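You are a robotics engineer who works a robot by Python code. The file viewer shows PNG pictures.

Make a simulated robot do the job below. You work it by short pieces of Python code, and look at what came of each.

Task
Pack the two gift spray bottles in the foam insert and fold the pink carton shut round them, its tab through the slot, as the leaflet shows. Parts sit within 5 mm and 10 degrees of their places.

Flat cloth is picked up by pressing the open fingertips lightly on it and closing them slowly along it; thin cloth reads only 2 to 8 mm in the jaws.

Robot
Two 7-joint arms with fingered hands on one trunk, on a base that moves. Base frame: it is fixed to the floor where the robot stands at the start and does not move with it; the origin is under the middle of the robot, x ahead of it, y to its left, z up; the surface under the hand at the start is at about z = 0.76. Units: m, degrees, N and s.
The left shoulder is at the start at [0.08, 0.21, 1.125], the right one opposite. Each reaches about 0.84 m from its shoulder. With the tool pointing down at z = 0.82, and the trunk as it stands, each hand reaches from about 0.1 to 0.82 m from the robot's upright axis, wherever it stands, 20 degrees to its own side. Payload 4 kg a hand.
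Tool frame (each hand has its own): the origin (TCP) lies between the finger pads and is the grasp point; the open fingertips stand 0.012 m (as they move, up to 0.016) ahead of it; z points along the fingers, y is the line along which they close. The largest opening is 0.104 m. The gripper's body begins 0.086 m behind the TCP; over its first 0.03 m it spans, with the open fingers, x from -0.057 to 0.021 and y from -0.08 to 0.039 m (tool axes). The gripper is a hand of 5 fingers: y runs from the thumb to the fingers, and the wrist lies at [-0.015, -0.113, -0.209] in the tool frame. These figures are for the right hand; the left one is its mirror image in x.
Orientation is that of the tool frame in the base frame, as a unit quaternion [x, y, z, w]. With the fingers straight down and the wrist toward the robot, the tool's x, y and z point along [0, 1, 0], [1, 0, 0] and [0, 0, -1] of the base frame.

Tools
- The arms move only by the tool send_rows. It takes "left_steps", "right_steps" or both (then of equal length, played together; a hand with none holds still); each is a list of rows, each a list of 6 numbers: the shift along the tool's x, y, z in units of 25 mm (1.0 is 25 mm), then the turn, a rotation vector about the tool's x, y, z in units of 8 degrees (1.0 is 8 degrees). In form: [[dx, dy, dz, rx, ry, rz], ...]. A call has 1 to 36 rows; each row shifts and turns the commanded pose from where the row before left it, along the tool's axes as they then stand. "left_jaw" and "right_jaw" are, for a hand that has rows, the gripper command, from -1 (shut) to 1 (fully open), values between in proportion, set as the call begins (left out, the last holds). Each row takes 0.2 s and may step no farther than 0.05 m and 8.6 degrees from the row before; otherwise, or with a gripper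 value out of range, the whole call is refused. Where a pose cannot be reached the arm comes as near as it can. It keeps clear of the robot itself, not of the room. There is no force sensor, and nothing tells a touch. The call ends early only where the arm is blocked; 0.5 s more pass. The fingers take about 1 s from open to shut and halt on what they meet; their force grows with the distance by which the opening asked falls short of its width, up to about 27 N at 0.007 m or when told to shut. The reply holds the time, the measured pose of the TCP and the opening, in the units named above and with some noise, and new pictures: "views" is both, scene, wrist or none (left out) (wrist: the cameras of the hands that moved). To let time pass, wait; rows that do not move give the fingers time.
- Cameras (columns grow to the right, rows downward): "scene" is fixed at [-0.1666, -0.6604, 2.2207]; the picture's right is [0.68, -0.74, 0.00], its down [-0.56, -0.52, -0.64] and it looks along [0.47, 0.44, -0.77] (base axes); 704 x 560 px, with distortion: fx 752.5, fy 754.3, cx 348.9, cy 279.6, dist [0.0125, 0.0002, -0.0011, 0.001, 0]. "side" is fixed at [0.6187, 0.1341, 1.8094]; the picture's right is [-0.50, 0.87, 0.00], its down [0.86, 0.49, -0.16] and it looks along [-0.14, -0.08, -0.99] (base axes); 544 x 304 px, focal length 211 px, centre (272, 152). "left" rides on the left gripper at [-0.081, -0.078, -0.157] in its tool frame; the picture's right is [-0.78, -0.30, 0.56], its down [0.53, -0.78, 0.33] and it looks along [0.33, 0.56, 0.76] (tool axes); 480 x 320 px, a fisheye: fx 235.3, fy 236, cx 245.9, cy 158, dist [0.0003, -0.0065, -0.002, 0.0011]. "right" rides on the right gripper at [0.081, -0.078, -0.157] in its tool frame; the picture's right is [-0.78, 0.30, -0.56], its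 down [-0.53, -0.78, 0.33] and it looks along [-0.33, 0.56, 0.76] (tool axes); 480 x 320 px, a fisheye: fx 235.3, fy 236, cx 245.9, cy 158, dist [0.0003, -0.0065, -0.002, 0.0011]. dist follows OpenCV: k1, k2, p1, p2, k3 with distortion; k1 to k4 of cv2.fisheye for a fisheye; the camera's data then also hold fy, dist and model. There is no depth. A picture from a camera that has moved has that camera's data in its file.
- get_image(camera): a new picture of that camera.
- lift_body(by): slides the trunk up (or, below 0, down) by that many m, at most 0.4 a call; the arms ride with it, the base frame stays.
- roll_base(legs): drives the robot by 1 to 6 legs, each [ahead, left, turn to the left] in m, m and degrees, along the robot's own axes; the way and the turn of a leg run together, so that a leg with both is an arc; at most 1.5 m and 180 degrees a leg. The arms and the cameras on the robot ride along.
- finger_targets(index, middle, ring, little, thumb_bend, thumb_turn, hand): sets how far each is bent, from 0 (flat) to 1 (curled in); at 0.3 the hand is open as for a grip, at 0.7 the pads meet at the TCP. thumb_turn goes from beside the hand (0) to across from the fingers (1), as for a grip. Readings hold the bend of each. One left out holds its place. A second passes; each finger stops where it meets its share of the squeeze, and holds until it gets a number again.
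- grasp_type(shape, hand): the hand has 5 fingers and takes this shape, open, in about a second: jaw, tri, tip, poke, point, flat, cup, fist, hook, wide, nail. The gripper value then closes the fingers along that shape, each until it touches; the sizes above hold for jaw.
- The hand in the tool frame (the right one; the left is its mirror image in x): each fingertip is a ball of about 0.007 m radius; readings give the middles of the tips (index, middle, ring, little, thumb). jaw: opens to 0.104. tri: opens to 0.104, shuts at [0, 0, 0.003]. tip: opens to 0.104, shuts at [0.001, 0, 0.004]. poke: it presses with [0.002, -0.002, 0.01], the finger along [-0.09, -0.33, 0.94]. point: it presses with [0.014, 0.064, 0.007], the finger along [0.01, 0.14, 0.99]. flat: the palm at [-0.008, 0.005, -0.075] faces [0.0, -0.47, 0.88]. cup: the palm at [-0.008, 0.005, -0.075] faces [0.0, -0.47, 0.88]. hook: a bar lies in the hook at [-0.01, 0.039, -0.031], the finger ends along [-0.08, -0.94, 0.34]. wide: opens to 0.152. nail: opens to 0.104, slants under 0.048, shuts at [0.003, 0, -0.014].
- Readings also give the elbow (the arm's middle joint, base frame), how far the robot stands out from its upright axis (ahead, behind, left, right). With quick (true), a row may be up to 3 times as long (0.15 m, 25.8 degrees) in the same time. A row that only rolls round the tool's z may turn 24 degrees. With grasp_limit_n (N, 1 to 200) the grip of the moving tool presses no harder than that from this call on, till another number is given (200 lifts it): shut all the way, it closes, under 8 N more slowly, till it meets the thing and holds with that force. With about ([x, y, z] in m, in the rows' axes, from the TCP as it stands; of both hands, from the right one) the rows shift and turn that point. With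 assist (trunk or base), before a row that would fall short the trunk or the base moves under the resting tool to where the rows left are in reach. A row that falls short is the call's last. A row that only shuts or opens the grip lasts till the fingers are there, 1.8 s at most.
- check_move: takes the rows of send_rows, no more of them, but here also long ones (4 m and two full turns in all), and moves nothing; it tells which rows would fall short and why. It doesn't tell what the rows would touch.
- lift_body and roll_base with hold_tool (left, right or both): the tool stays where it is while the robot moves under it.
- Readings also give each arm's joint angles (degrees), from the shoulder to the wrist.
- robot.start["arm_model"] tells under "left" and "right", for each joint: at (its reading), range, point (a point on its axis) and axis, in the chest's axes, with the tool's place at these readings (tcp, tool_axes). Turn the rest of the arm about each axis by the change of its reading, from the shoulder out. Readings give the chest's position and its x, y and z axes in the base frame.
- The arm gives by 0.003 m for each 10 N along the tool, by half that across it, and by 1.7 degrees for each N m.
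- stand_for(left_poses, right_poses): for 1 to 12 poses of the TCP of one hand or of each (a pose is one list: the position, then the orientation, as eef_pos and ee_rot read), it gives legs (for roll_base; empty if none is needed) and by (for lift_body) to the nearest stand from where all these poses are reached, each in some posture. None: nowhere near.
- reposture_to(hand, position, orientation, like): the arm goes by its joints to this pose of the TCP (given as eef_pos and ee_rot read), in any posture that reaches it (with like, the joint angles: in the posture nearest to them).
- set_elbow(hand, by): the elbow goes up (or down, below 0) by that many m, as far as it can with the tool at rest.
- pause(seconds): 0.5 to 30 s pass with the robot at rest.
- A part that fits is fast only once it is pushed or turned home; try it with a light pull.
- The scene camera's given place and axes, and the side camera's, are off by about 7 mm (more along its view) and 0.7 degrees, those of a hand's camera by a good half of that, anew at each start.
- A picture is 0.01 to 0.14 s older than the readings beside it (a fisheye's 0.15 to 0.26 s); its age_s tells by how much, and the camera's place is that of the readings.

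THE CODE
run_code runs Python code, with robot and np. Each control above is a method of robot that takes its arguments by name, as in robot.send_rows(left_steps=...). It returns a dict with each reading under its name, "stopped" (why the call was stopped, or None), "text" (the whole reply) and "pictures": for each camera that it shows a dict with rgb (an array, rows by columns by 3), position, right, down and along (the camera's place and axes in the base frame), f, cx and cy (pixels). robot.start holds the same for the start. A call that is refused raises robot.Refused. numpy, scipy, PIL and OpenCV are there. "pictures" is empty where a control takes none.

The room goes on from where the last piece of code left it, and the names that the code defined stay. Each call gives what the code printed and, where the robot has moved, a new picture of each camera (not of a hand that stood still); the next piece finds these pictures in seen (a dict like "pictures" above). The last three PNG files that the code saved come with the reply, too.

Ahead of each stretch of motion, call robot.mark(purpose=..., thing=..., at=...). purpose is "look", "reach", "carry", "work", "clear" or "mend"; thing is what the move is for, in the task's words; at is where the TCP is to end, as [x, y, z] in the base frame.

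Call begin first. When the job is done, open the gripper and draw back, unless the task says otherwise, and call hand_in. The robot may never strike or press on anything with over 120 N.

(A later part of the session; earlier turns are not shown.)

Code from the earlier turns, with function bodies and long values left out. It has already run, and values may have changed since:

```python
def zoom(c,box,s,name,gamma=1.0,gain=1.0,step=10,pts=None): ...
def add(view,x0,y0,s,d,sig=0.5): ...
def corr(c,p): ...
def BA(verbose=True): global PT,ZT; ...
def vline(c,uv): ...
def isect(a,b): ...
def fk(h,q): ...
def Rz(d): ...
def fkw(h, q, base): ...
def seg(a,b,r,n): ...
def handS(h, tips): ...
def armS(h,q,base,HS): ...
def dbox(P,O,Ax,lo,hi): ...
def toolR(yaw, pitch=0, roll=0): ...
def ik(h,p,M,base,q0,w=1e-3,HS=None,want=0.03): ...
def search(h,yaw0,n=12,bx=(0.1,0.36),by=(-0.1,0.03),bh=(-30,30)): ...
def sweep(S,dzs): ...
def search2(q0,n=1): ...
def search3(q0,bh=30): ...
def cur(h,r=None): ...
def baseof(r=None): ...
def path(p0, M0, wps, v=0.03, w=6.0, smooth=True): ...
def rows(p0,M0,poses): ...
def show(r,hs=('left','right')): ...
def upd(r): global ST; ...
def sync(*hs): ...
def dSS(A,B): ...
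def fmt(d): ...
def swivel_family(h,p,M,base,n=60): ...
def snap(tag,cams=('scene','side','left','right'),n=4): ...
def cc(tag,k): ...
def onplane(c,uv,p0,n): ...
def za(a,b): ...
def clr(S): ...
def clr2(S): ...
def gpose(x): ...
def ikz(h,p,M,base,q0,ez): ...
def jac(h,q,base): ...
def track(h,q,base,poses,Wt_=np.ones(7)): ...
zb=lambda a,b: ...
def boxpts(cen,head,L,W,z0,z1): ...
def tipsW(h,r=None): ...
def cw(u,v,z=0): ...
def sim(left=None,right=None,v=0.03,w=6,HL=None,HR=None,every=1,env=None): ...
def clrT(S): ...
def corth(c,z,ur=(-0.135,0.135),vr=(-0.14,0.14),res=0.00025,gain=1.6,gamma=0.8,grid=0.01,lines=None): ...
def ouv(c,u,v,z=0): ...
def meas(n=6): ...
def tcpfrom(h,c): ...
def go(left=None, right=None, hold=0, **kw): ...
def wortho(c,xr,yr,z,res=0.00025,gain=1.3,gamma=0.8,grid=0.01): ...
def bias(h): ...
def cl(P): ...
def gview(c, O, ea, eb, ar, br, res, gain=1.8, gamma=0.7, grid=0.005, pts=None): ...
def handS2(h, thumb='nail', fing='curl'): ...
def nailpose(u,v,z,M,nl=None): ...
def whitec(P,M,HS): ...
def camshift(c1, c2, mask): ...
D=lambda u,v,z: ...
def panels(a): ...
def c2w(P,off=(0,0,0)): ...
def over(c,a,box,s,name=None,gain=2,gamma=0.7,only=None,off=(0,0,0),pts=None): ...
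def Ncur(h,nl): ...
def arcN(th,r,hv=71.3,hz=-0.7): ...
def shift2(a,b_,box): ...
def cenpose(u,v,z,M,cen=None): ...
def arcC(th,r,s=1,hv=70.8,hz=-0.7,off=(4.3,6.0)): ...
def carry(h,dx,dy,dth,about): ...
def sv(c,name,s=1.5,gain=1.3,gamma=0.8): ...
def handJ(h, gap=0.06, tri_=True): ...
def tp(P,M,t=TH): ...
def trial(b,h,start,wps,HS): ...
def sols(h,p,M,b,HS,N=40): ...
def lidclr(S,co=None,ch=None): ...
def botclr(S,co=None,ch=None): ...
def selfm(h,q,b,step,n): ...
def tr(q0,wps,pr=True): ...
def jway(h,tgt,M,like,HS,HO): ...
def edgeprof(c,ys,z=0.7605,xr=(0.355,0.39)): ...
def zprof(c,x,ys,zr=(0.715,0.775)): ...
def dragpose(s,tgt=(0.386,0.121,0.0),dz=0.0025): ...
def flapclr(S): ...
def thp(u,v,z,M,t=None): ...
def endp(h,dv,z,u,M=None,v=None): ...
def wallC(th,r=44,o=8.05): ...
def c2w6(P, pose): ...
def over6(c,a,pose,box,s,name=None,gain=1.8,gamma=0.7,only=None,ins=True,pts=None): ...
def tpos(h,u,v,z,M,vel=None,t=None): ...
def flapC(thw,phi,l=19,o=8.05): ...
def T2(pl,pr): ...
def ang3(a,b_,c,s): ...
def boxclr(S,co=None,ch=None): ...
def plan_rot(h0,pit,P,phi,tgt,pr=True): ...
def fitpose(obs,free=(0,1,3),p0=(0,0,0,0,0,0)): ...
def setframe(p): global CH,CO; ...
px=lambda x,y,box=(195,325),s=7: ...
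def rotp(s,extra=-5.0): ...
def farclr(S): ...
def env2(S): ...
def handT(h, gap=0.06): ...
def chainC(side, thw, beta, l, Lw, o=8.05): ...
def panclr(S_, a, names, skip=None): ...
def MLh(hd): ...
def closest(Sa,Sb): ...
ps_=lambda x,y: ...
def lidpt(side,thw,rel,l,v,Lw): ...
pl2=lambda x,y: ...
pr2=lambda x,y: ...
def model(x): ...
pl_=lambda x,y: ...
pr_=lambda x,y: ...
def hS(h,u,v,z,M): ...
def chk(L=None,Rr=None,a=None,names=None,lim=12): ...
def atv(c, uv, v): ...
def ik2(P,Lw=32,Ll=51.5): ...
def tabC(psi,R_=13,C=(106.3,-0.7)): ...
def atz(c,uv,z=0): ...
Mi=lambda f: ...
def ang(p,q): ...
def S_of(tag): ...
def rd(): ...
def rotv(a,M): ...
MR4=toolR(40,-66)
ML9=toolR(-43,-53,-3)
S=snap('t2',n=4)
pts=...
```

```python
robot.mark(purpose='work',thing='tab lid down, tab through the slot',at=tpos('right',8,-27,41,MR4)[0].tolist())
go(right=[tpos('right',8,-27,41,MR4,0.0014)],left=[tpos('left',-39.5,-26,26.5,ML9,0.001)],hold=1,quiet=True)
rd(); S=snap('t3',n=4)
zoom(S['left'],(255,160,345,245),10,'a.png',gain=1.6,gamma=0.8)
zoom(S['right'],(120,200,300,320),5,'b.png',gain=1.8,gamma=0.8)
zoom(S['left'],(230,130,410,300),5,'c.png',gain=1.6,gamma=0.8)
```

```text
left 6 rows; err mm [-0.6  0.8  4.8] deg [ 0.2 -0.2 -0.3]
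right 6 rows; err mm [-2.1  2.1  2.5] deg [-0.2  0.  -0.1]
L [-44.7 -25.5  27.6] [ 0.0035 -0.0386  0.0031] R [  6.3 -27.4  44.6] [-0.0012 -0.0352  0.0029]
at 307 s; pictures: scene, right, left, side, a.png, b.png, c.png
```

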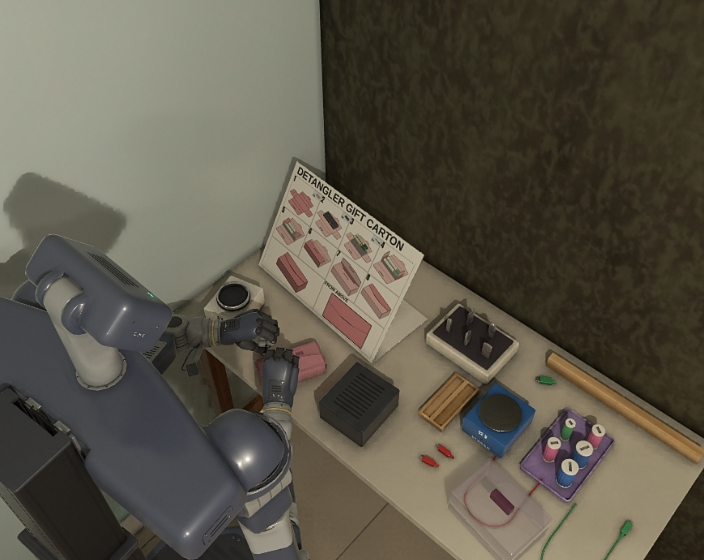

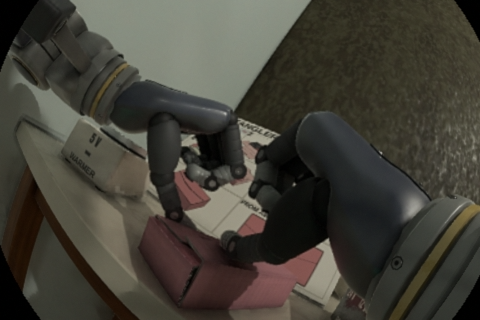

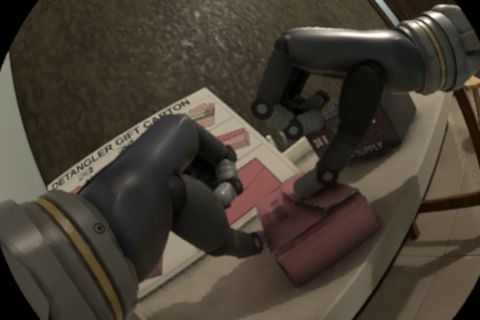

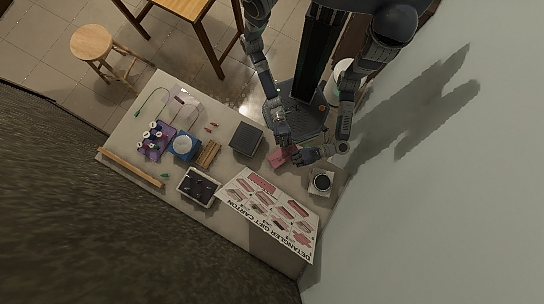

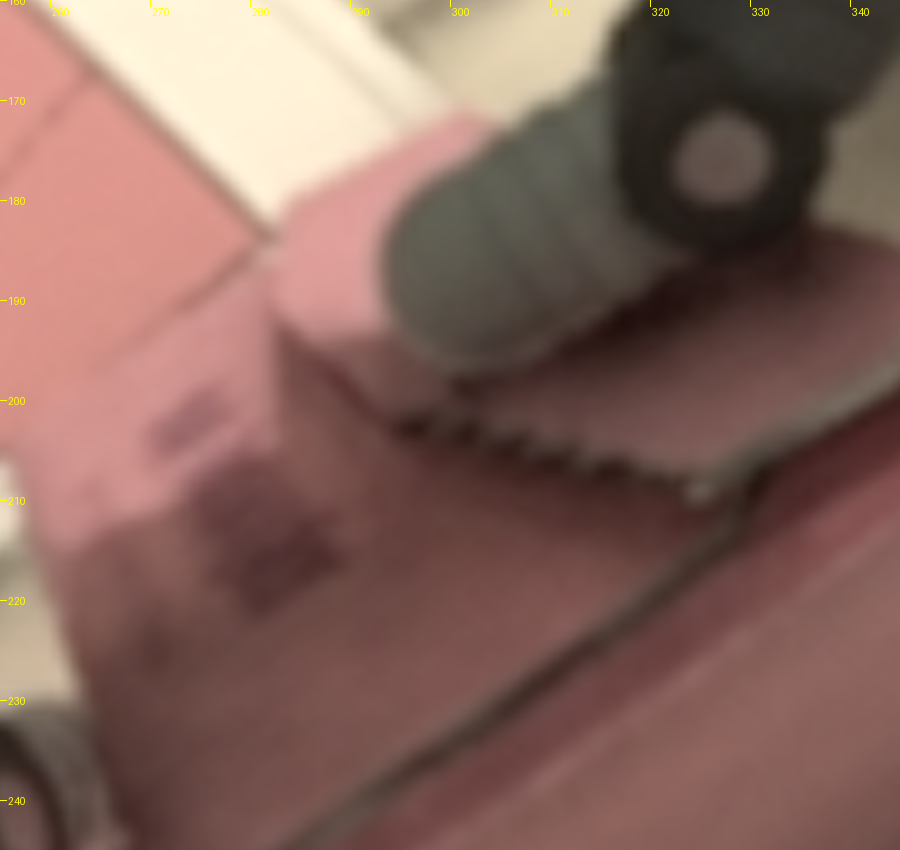

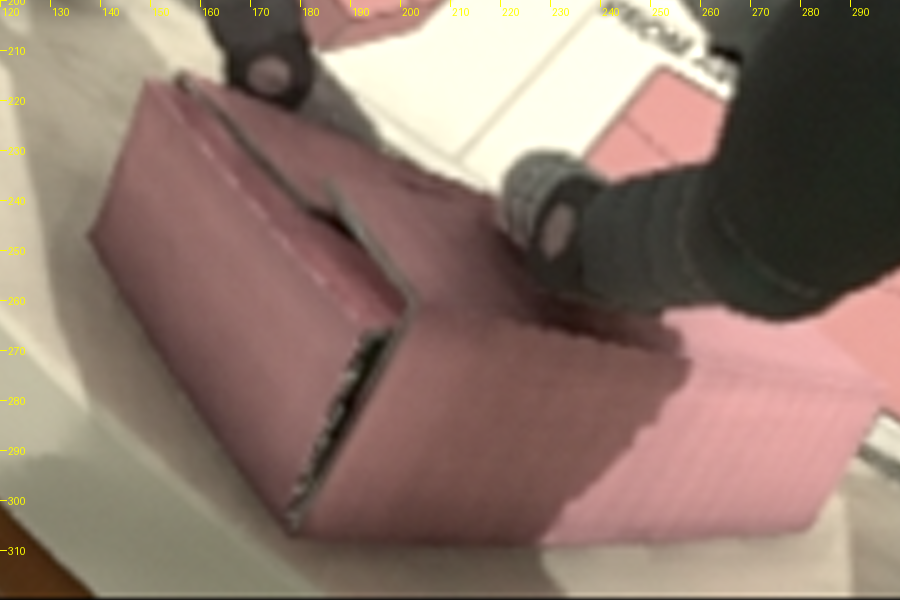

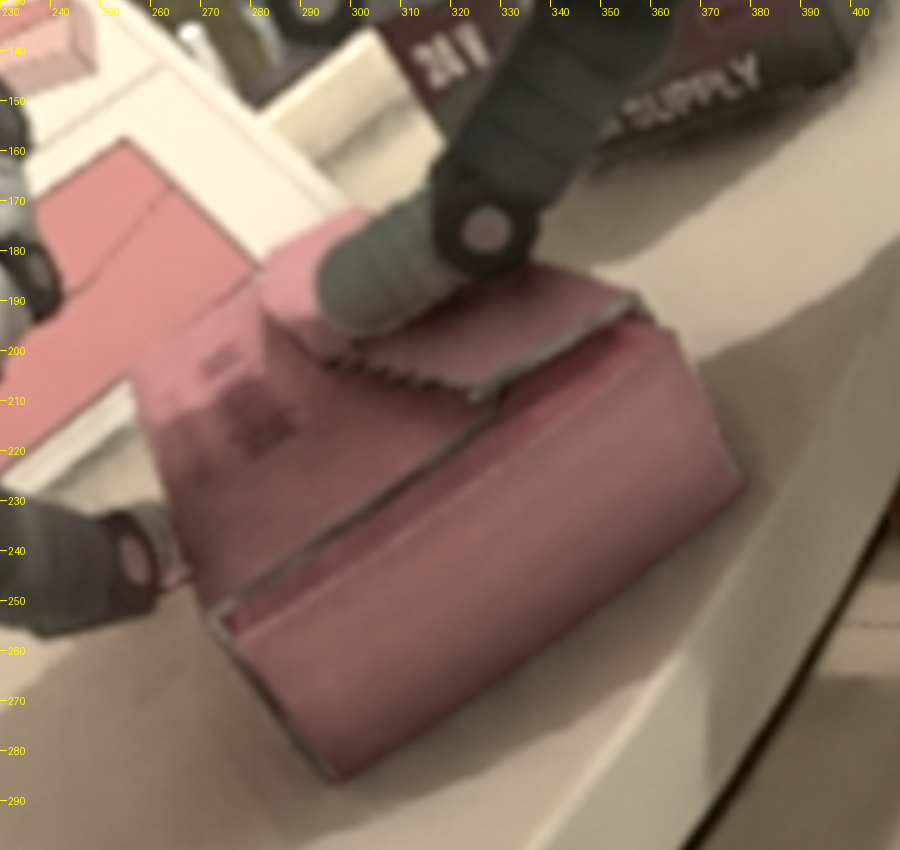

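```python
pts={'nw_top':((271.5,253.5),(156,214.5)),'endw_topN':((277,259),(149.3,216)),'footN':((296.5,286),(137.5,247)),'footF':((379,226),(178.5,306)),'fw_top':((356.5,189),(203,260)),'lid_corner':((324.7,209),(185.5,236.5)),'endw_topF':((365,196),(193,267))}
for k,(a,b) in pts.items(): print(k,T2(np.array(a),np.array(b)))
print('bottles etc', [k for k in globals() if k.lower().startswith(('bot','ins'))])
```

```text
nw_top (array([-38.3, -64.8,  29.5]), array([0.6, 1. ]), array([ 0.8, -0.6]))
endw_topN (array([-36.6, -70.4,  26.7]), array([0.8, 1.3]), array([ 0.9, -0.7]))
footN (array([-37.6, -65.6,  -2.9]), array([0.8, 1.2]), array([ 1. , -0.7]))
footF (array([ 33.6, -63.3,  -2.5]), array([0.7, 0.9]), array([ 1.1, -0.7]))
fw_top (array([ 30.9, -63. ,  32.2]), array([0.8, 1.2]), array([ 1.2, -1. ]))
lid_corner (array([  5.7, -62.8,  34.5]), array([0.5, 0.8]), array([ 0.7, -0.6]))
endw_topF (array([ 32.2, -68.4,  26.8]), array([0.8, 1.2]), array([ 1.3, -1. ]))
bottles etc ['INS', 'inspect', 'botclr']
at 307 s; pictures: none, as the robot has not moved
```

```python
robot.mark(purpose='work',thing='tab lid pressed home',at=tpos('right',7.5,-27,34.5,MR4)[0].tolist())
go(right=[tpos('right',7.5,-27,34.5,MR4,0.0016)],left=[tpos('left',-38.5,-26,25.5,ML9,0.0005)],hold=2,quiet=True)
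rd(); S=snap('t4',n=4)
zoom(S['left'],(255,160,345,245),10,'a.png',gain=1.6,gamma=0.8)
zoom(S['right'],(120,200,300,320),5,'b.png',gain=1.8,gamma=0.8)
zoom(S['left'],(230,130,410,300),5,'c.png',gain=1.6,gamma=0.8)
```

```text
left 7 rows; err mm [-0.7  1.6  5.5] deg [ 0.3 -0.2 -0.4]
right 7 rows; err mm [-1.5  0.5  5.7] deg [-0.2  0.  -0.1]
L [-44.5 -24.5  29. ] [ 0.0039 -0.0365  0.0031] R [  6.  -26.2  45.6] [-0.0009 -0.031   0.0019]
at 308 s; pictures: scene, right, side, a.png, b.png, c.png
```

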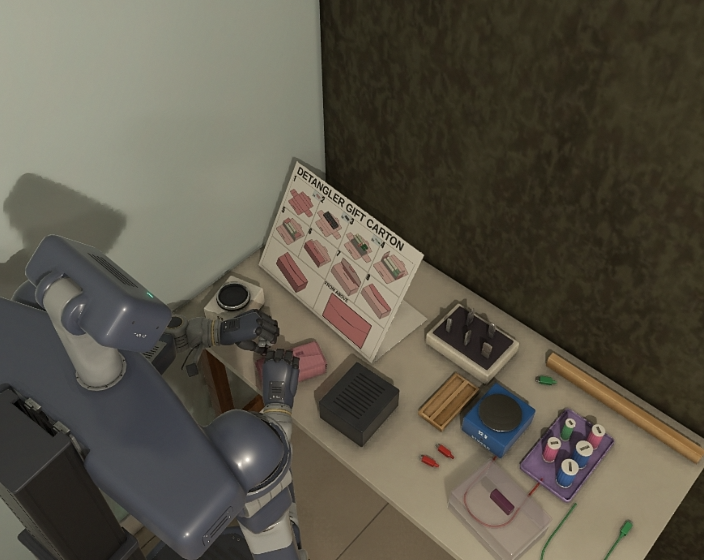

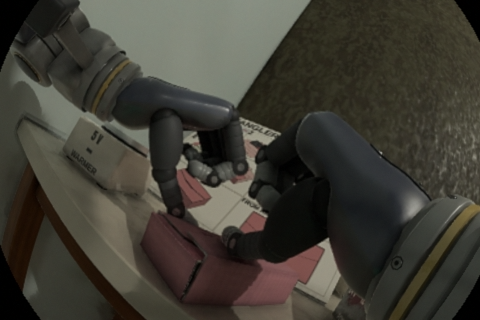

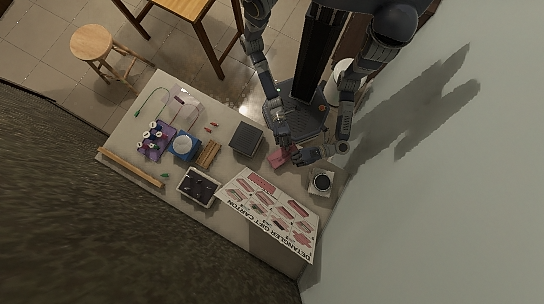

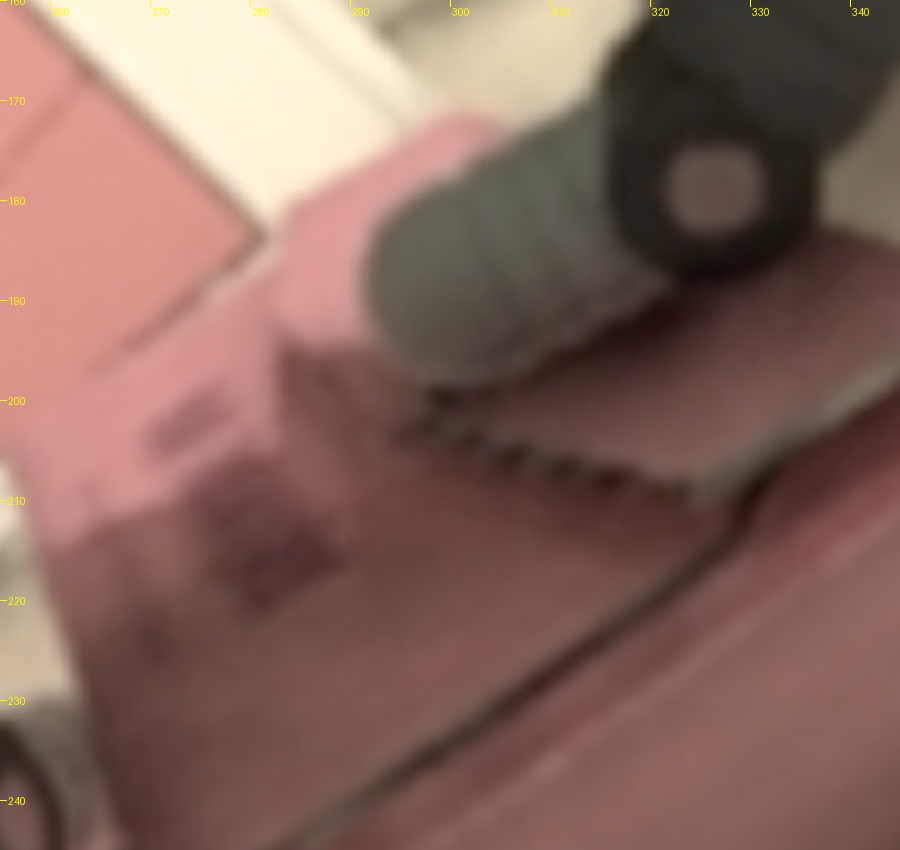

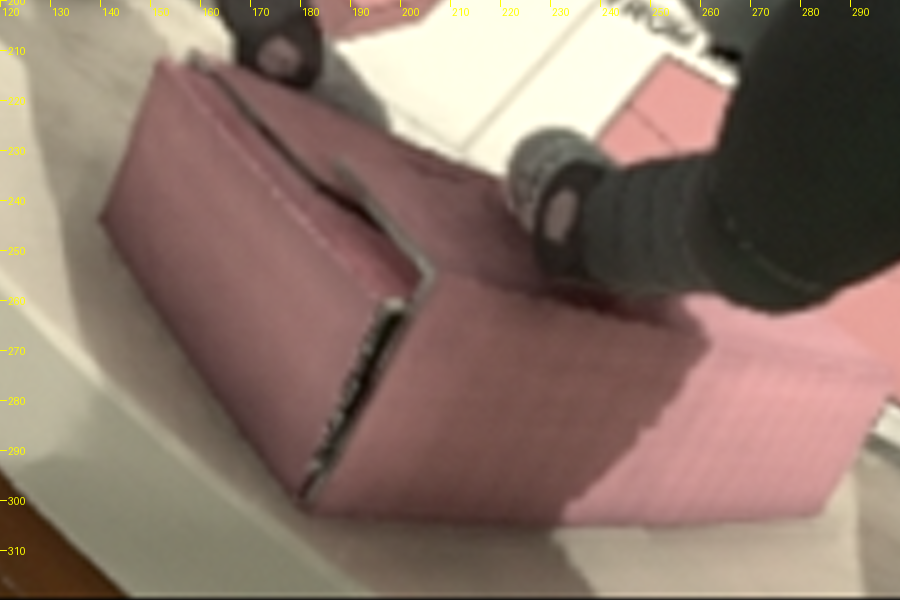

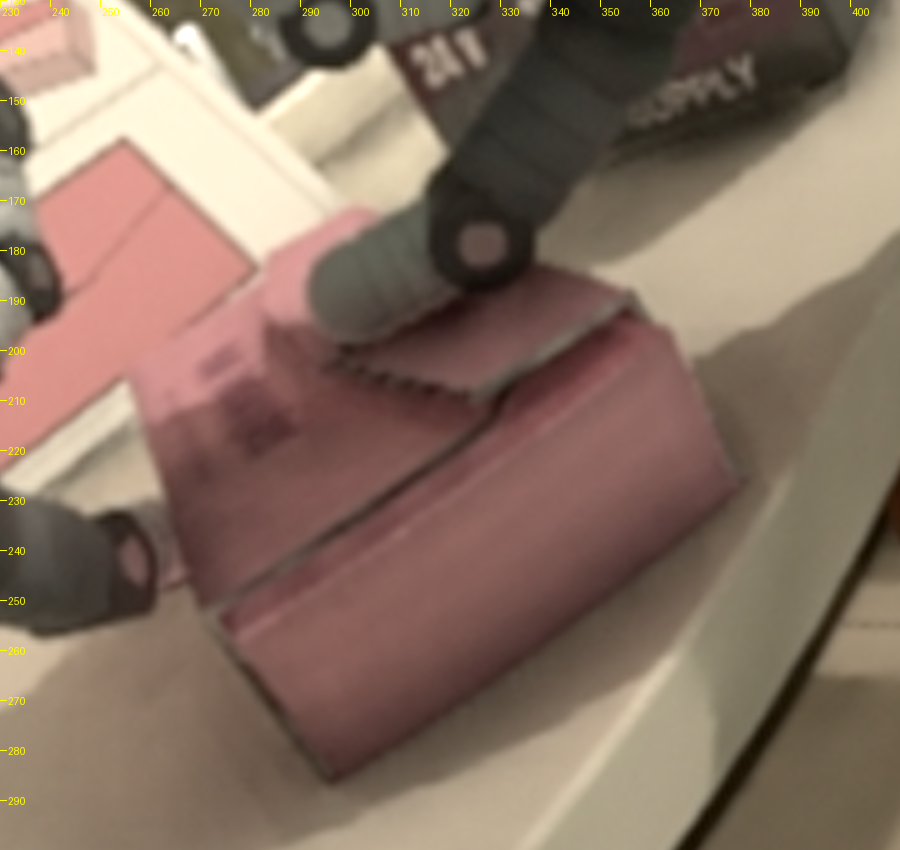

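```python
robot.mark(purpose='clear',thing='near wall of the carton',at=tpos('left',-52,-26,27,ML9)[0].tolist())
go(right=[tpos('right',7.5,-27,40,MR4,0.0012)],left=[tpos('left',-52,-26,27,ML9,0.003)],hold=1,quiet=True)
rd(); S=snap('t5',n=4)
zoom(S['left'],(260,160,350,245),10,'a.png',gain=1.6,gamma=0.8)
zoom(S['right'],(120,200,300,320),5,'b.png',gain=1.8,gamma=0.8)
zoom(S['left'],(230,130,410,300),5,'c.png',gain=1.6,gamma=0.8)
```

```text
left 6 rows; err mm [0.7 0.1 3.9] deg [-0.   0.1 -0.5]
right 6 rows; err mm [-2.   1.   2.3] deg [-0.2  0.  -0.1]
L [-53.8 -24.4  28. ] [ 0.0003 -0.0377  0.0032] R [  6.4 -27.5  45.8] [-0.0005 -0.033   0.0019]
at 310 s; pictures: scene, left, side, a.png, b.png, c.png
```

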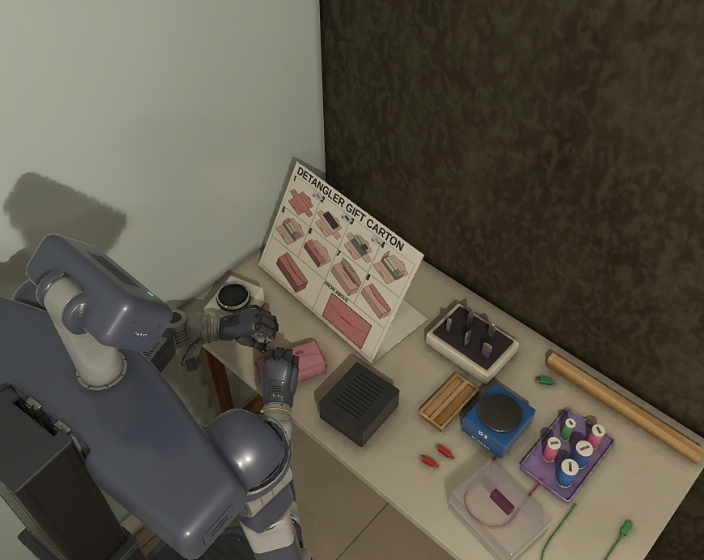

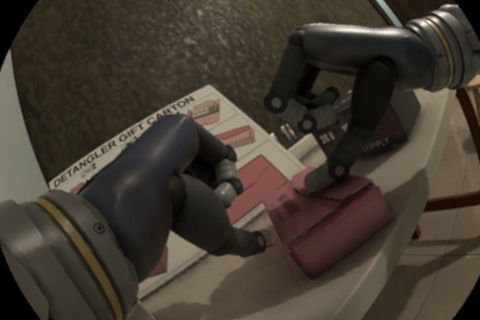

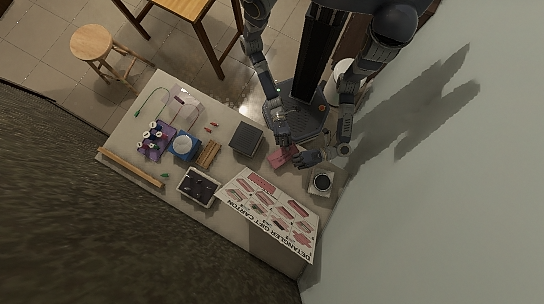

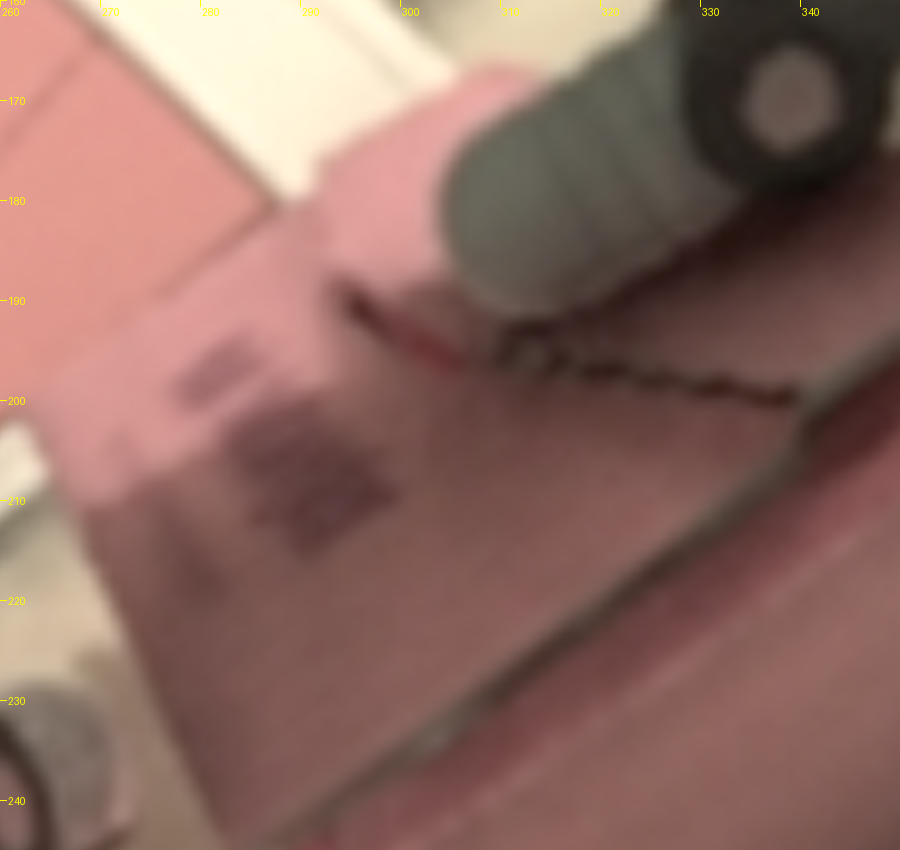

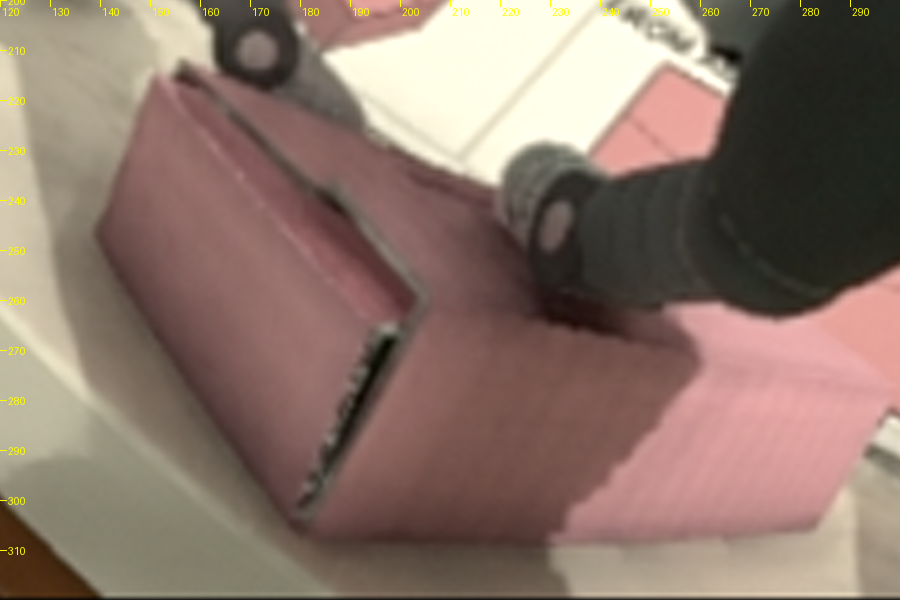

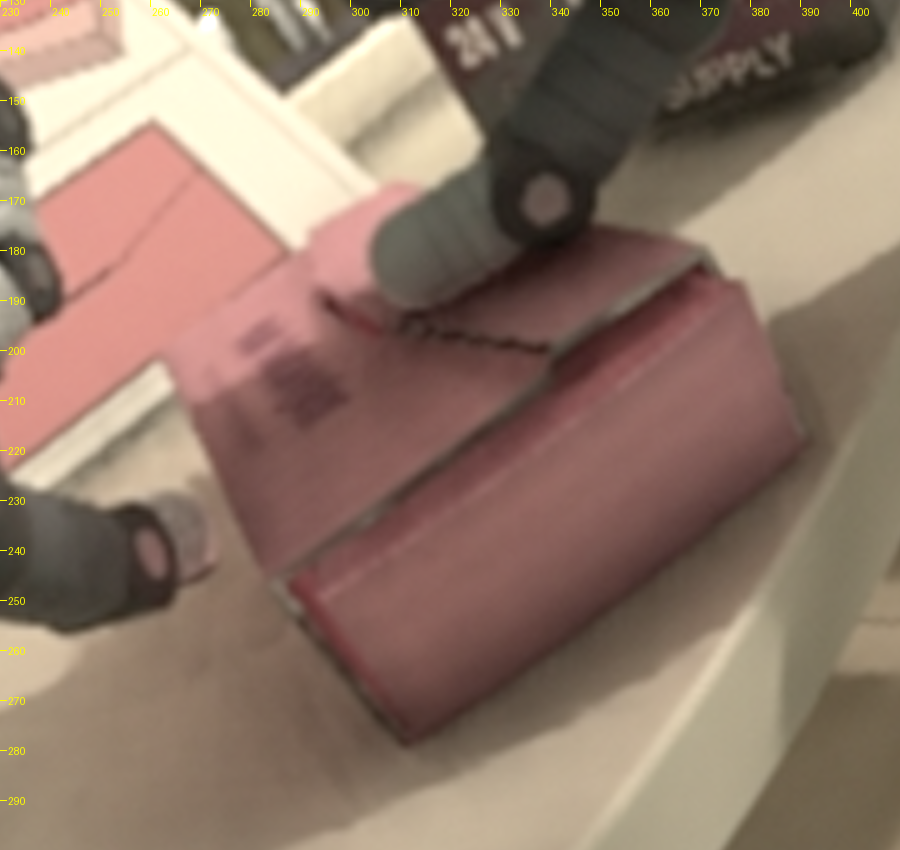

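```python
robot.mark(purpose='clear',thing='tab lid of the carton',at=tpos('right',8.5,-27,49,MR4)[0].tolist())
go(right=[tpos('right',8.5,-27,49,MR4,0.0015)],hold=2,quiet=True)
rd(); S=snap('t6',n=4)
zoom(S['left'],(260,150,350,235),10,'a.png',gain=1.6,gamma=0.8)
zoom(S['right'],(120,200,300,320),5,'b.png',gain=1.8,gamma=0.8)
zoom(S['left'],(230,130,410,300),5,'c.png',gain=1.6,gamma=0.8)
```

```text
right 9 rows; err mm [-2.   1.5  1.9] deg [-0.2  0.  -0.1]
L [-53.9 -24.4  27.9] [ 0.0003 -0.0377  0.0032] R [  8.2 -29.2  49.7] [ 0.0004 -0.038   0.0023]
at 312 s; pictures: scene, right, side, a.png, b.png, c.png
```

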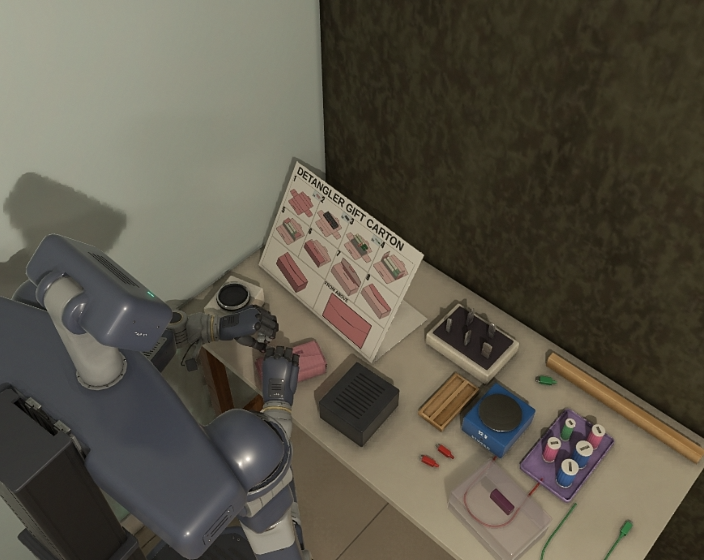

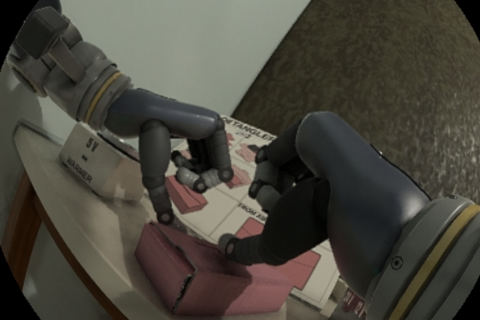

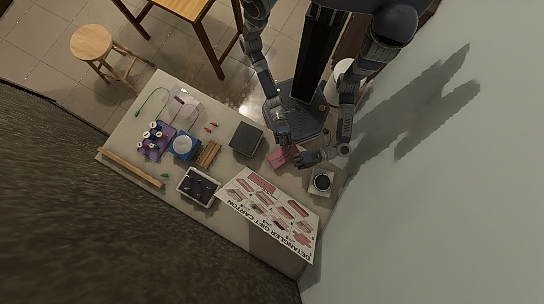

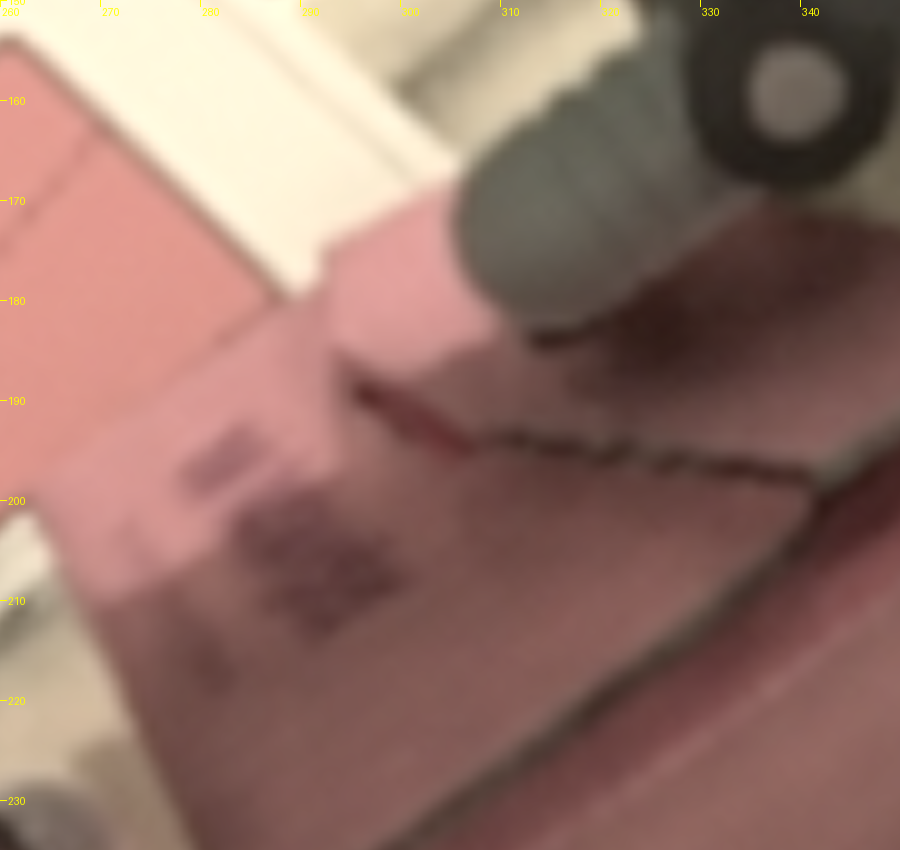

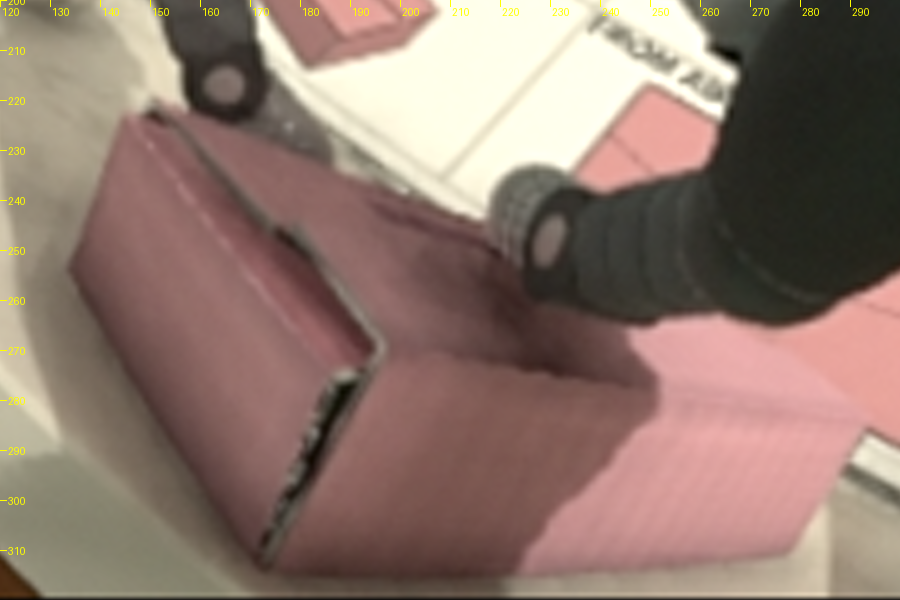

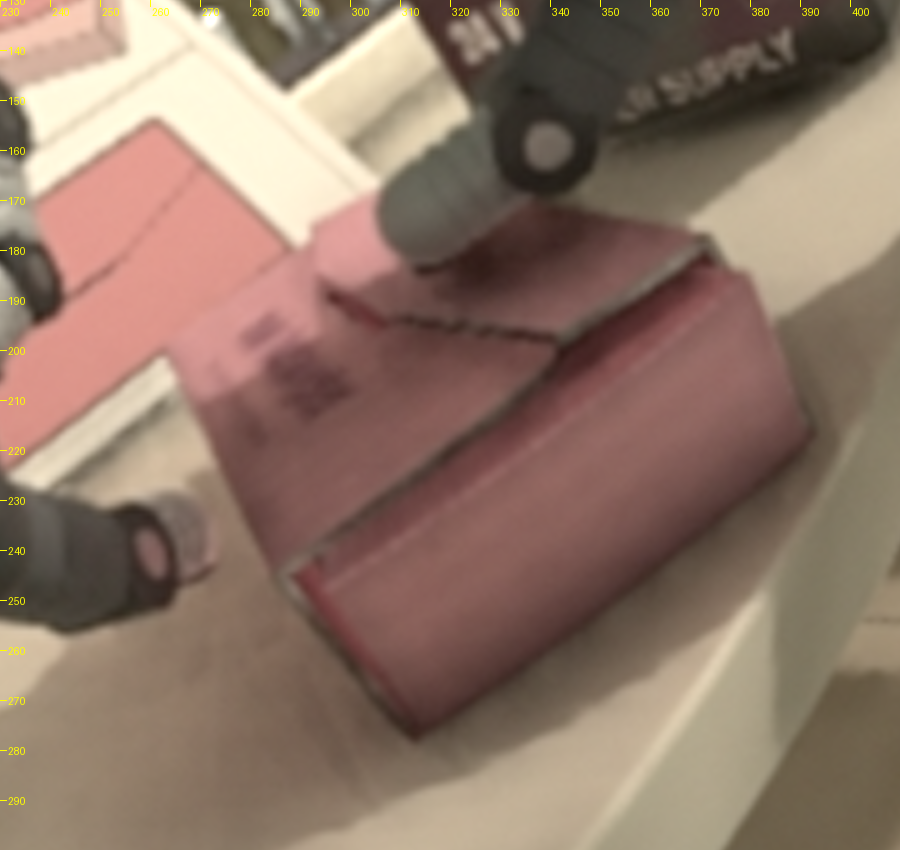

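```python
pts={'nw_top':((286,244.5),(150.5,221.5)),'endw_topN':((295,249),(144.8,223)),'footN':((312.5,277.5),(133.3,253.5)),'footF':((393.3,216.5),(173,313.5)),'fw_top':((371,178),(195.5,269)),'lid_corner':((341,197.5),(179,246)),'endw_topF':((379.5,184.5),(186,275))}
Q={}
for k,(a,b) in pts.items():
    r=T2(np.array(a),np.array(b)); Q[k]=r[0]; print(k,r)
def angv(a,b): d=Q[b]-Q[a]; return d.round(1)
print('near wall',angv('footN','nw_top'),'far wall',angv('footF','fw_top'),'tab lid',angv('fw_top','lid_corner'),'end wall N',angv('footN','endw_topN'),'F',angv('footF','endw_topF'))
print('foot line',angv('footN','footF'))
zoom(S['left'],(270,225,330,290),14,'a.png',gain=1.8,gamma=0.8,step=5)
zoom(S['left'],(350,165,410,230),14,'b.png',gain=1.8,gamma=0.8,step=5)
zoom(S['right'],(125,210,215,320),9,'c.png',gain=1.8,gamma=0.8,step=5)
```

```text
nw_top (array([-38.9, -64.5,  29.1]), array([1.4, 2.1]), array([ 1.5, -1.2]))
endw_topN (array([-35.4, -70.6,  26.6]), array([1. , 1.5]), array([ 1.1, -0.8]))
footN (array([-36.7, -65.6,  -3.2]), array([1.1, 1.5]), array([ 1.3, -0.8]))
footF (array([ 34.9, -63.7,  -2.7]), array([0.5, 0.6]), array([ 0.8, -0.6]))
fw_top (array([ 31.8, -63.7,  32.4]), array([1.4, 1.9]), array([ 2. , -1.8]))
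lid_corner (array([  7. , -63. ,  34.1]), array([1.4, 2. ]), array([ 1.7, -1.5]))
endw_topF (array([ 33. , -69. ,  27.4]), array([1.3, 1.7]), array([ 1.8, -1.5]))
near wall [-2.2  1.1 32.3] far wall [-3.1  0.  35.1] tab lid [-24.8   0.7   1.7] end wall N [ 1.3 -5.  29.8] F [-1.9 -5.3 30.1]
foot line [71.6  1.9  0.5]
at 312 s; pictures: a.png, b.png, c.png
```

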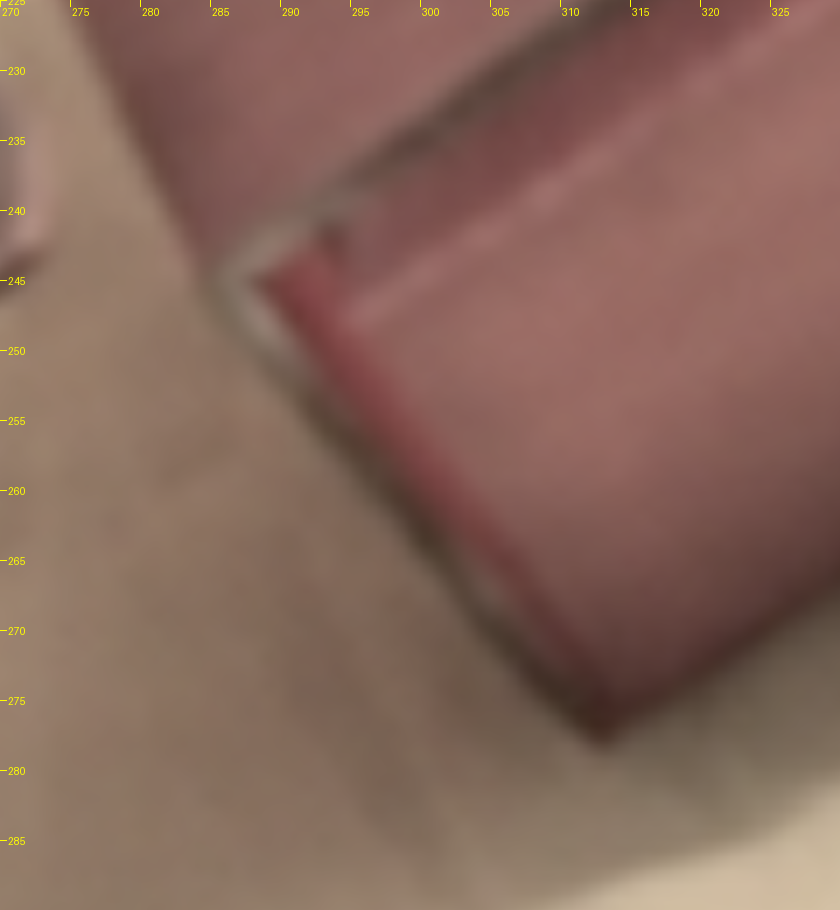

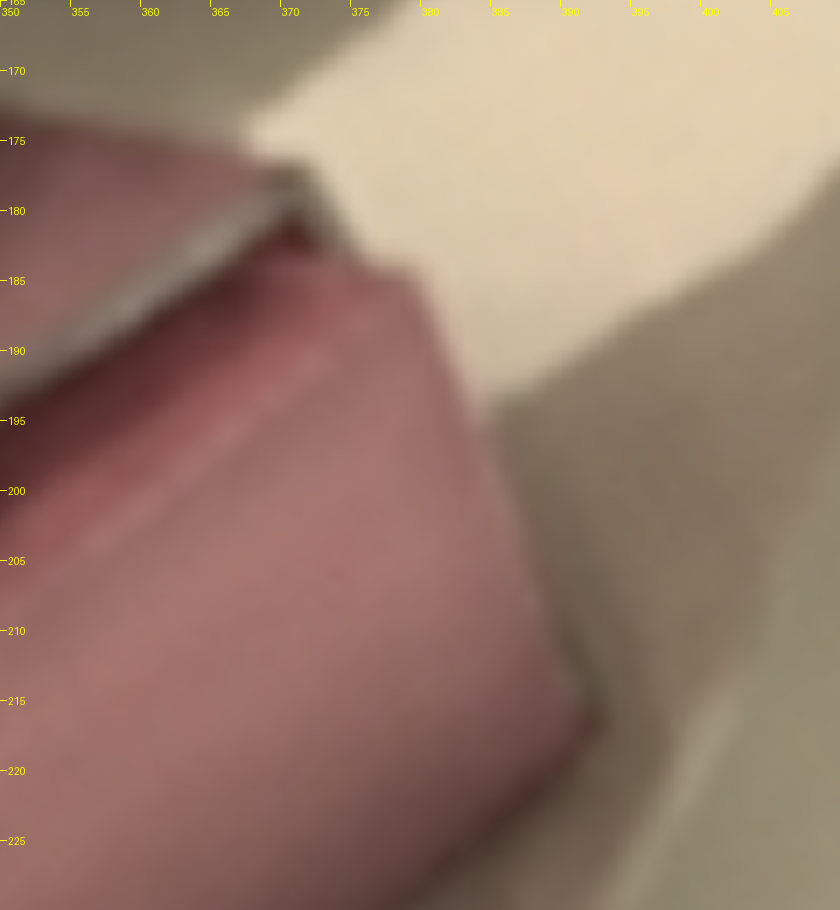

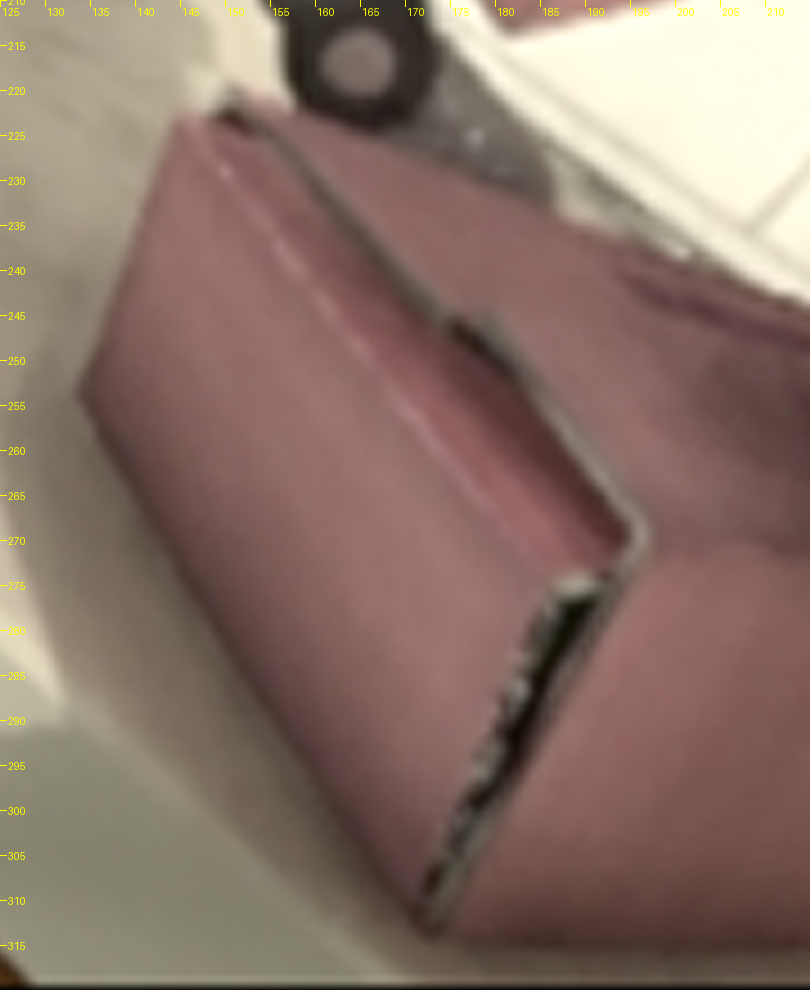

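```python
zoom(S['left'],(255,160,325,230),13,'a.png',gain=1.5,gamma=0.8,step=5)
zoom(S['right'],(225,235,305,320),11,'b.png',gain=1.5,gamma=0.8,step=5)
zoom(S['left'],(315,165,385,235),13,'c.png',gain=2.2,gamma=0.7,step=5)
```

```text
at 312 s; pictures: a.png, b.png, c.png
```

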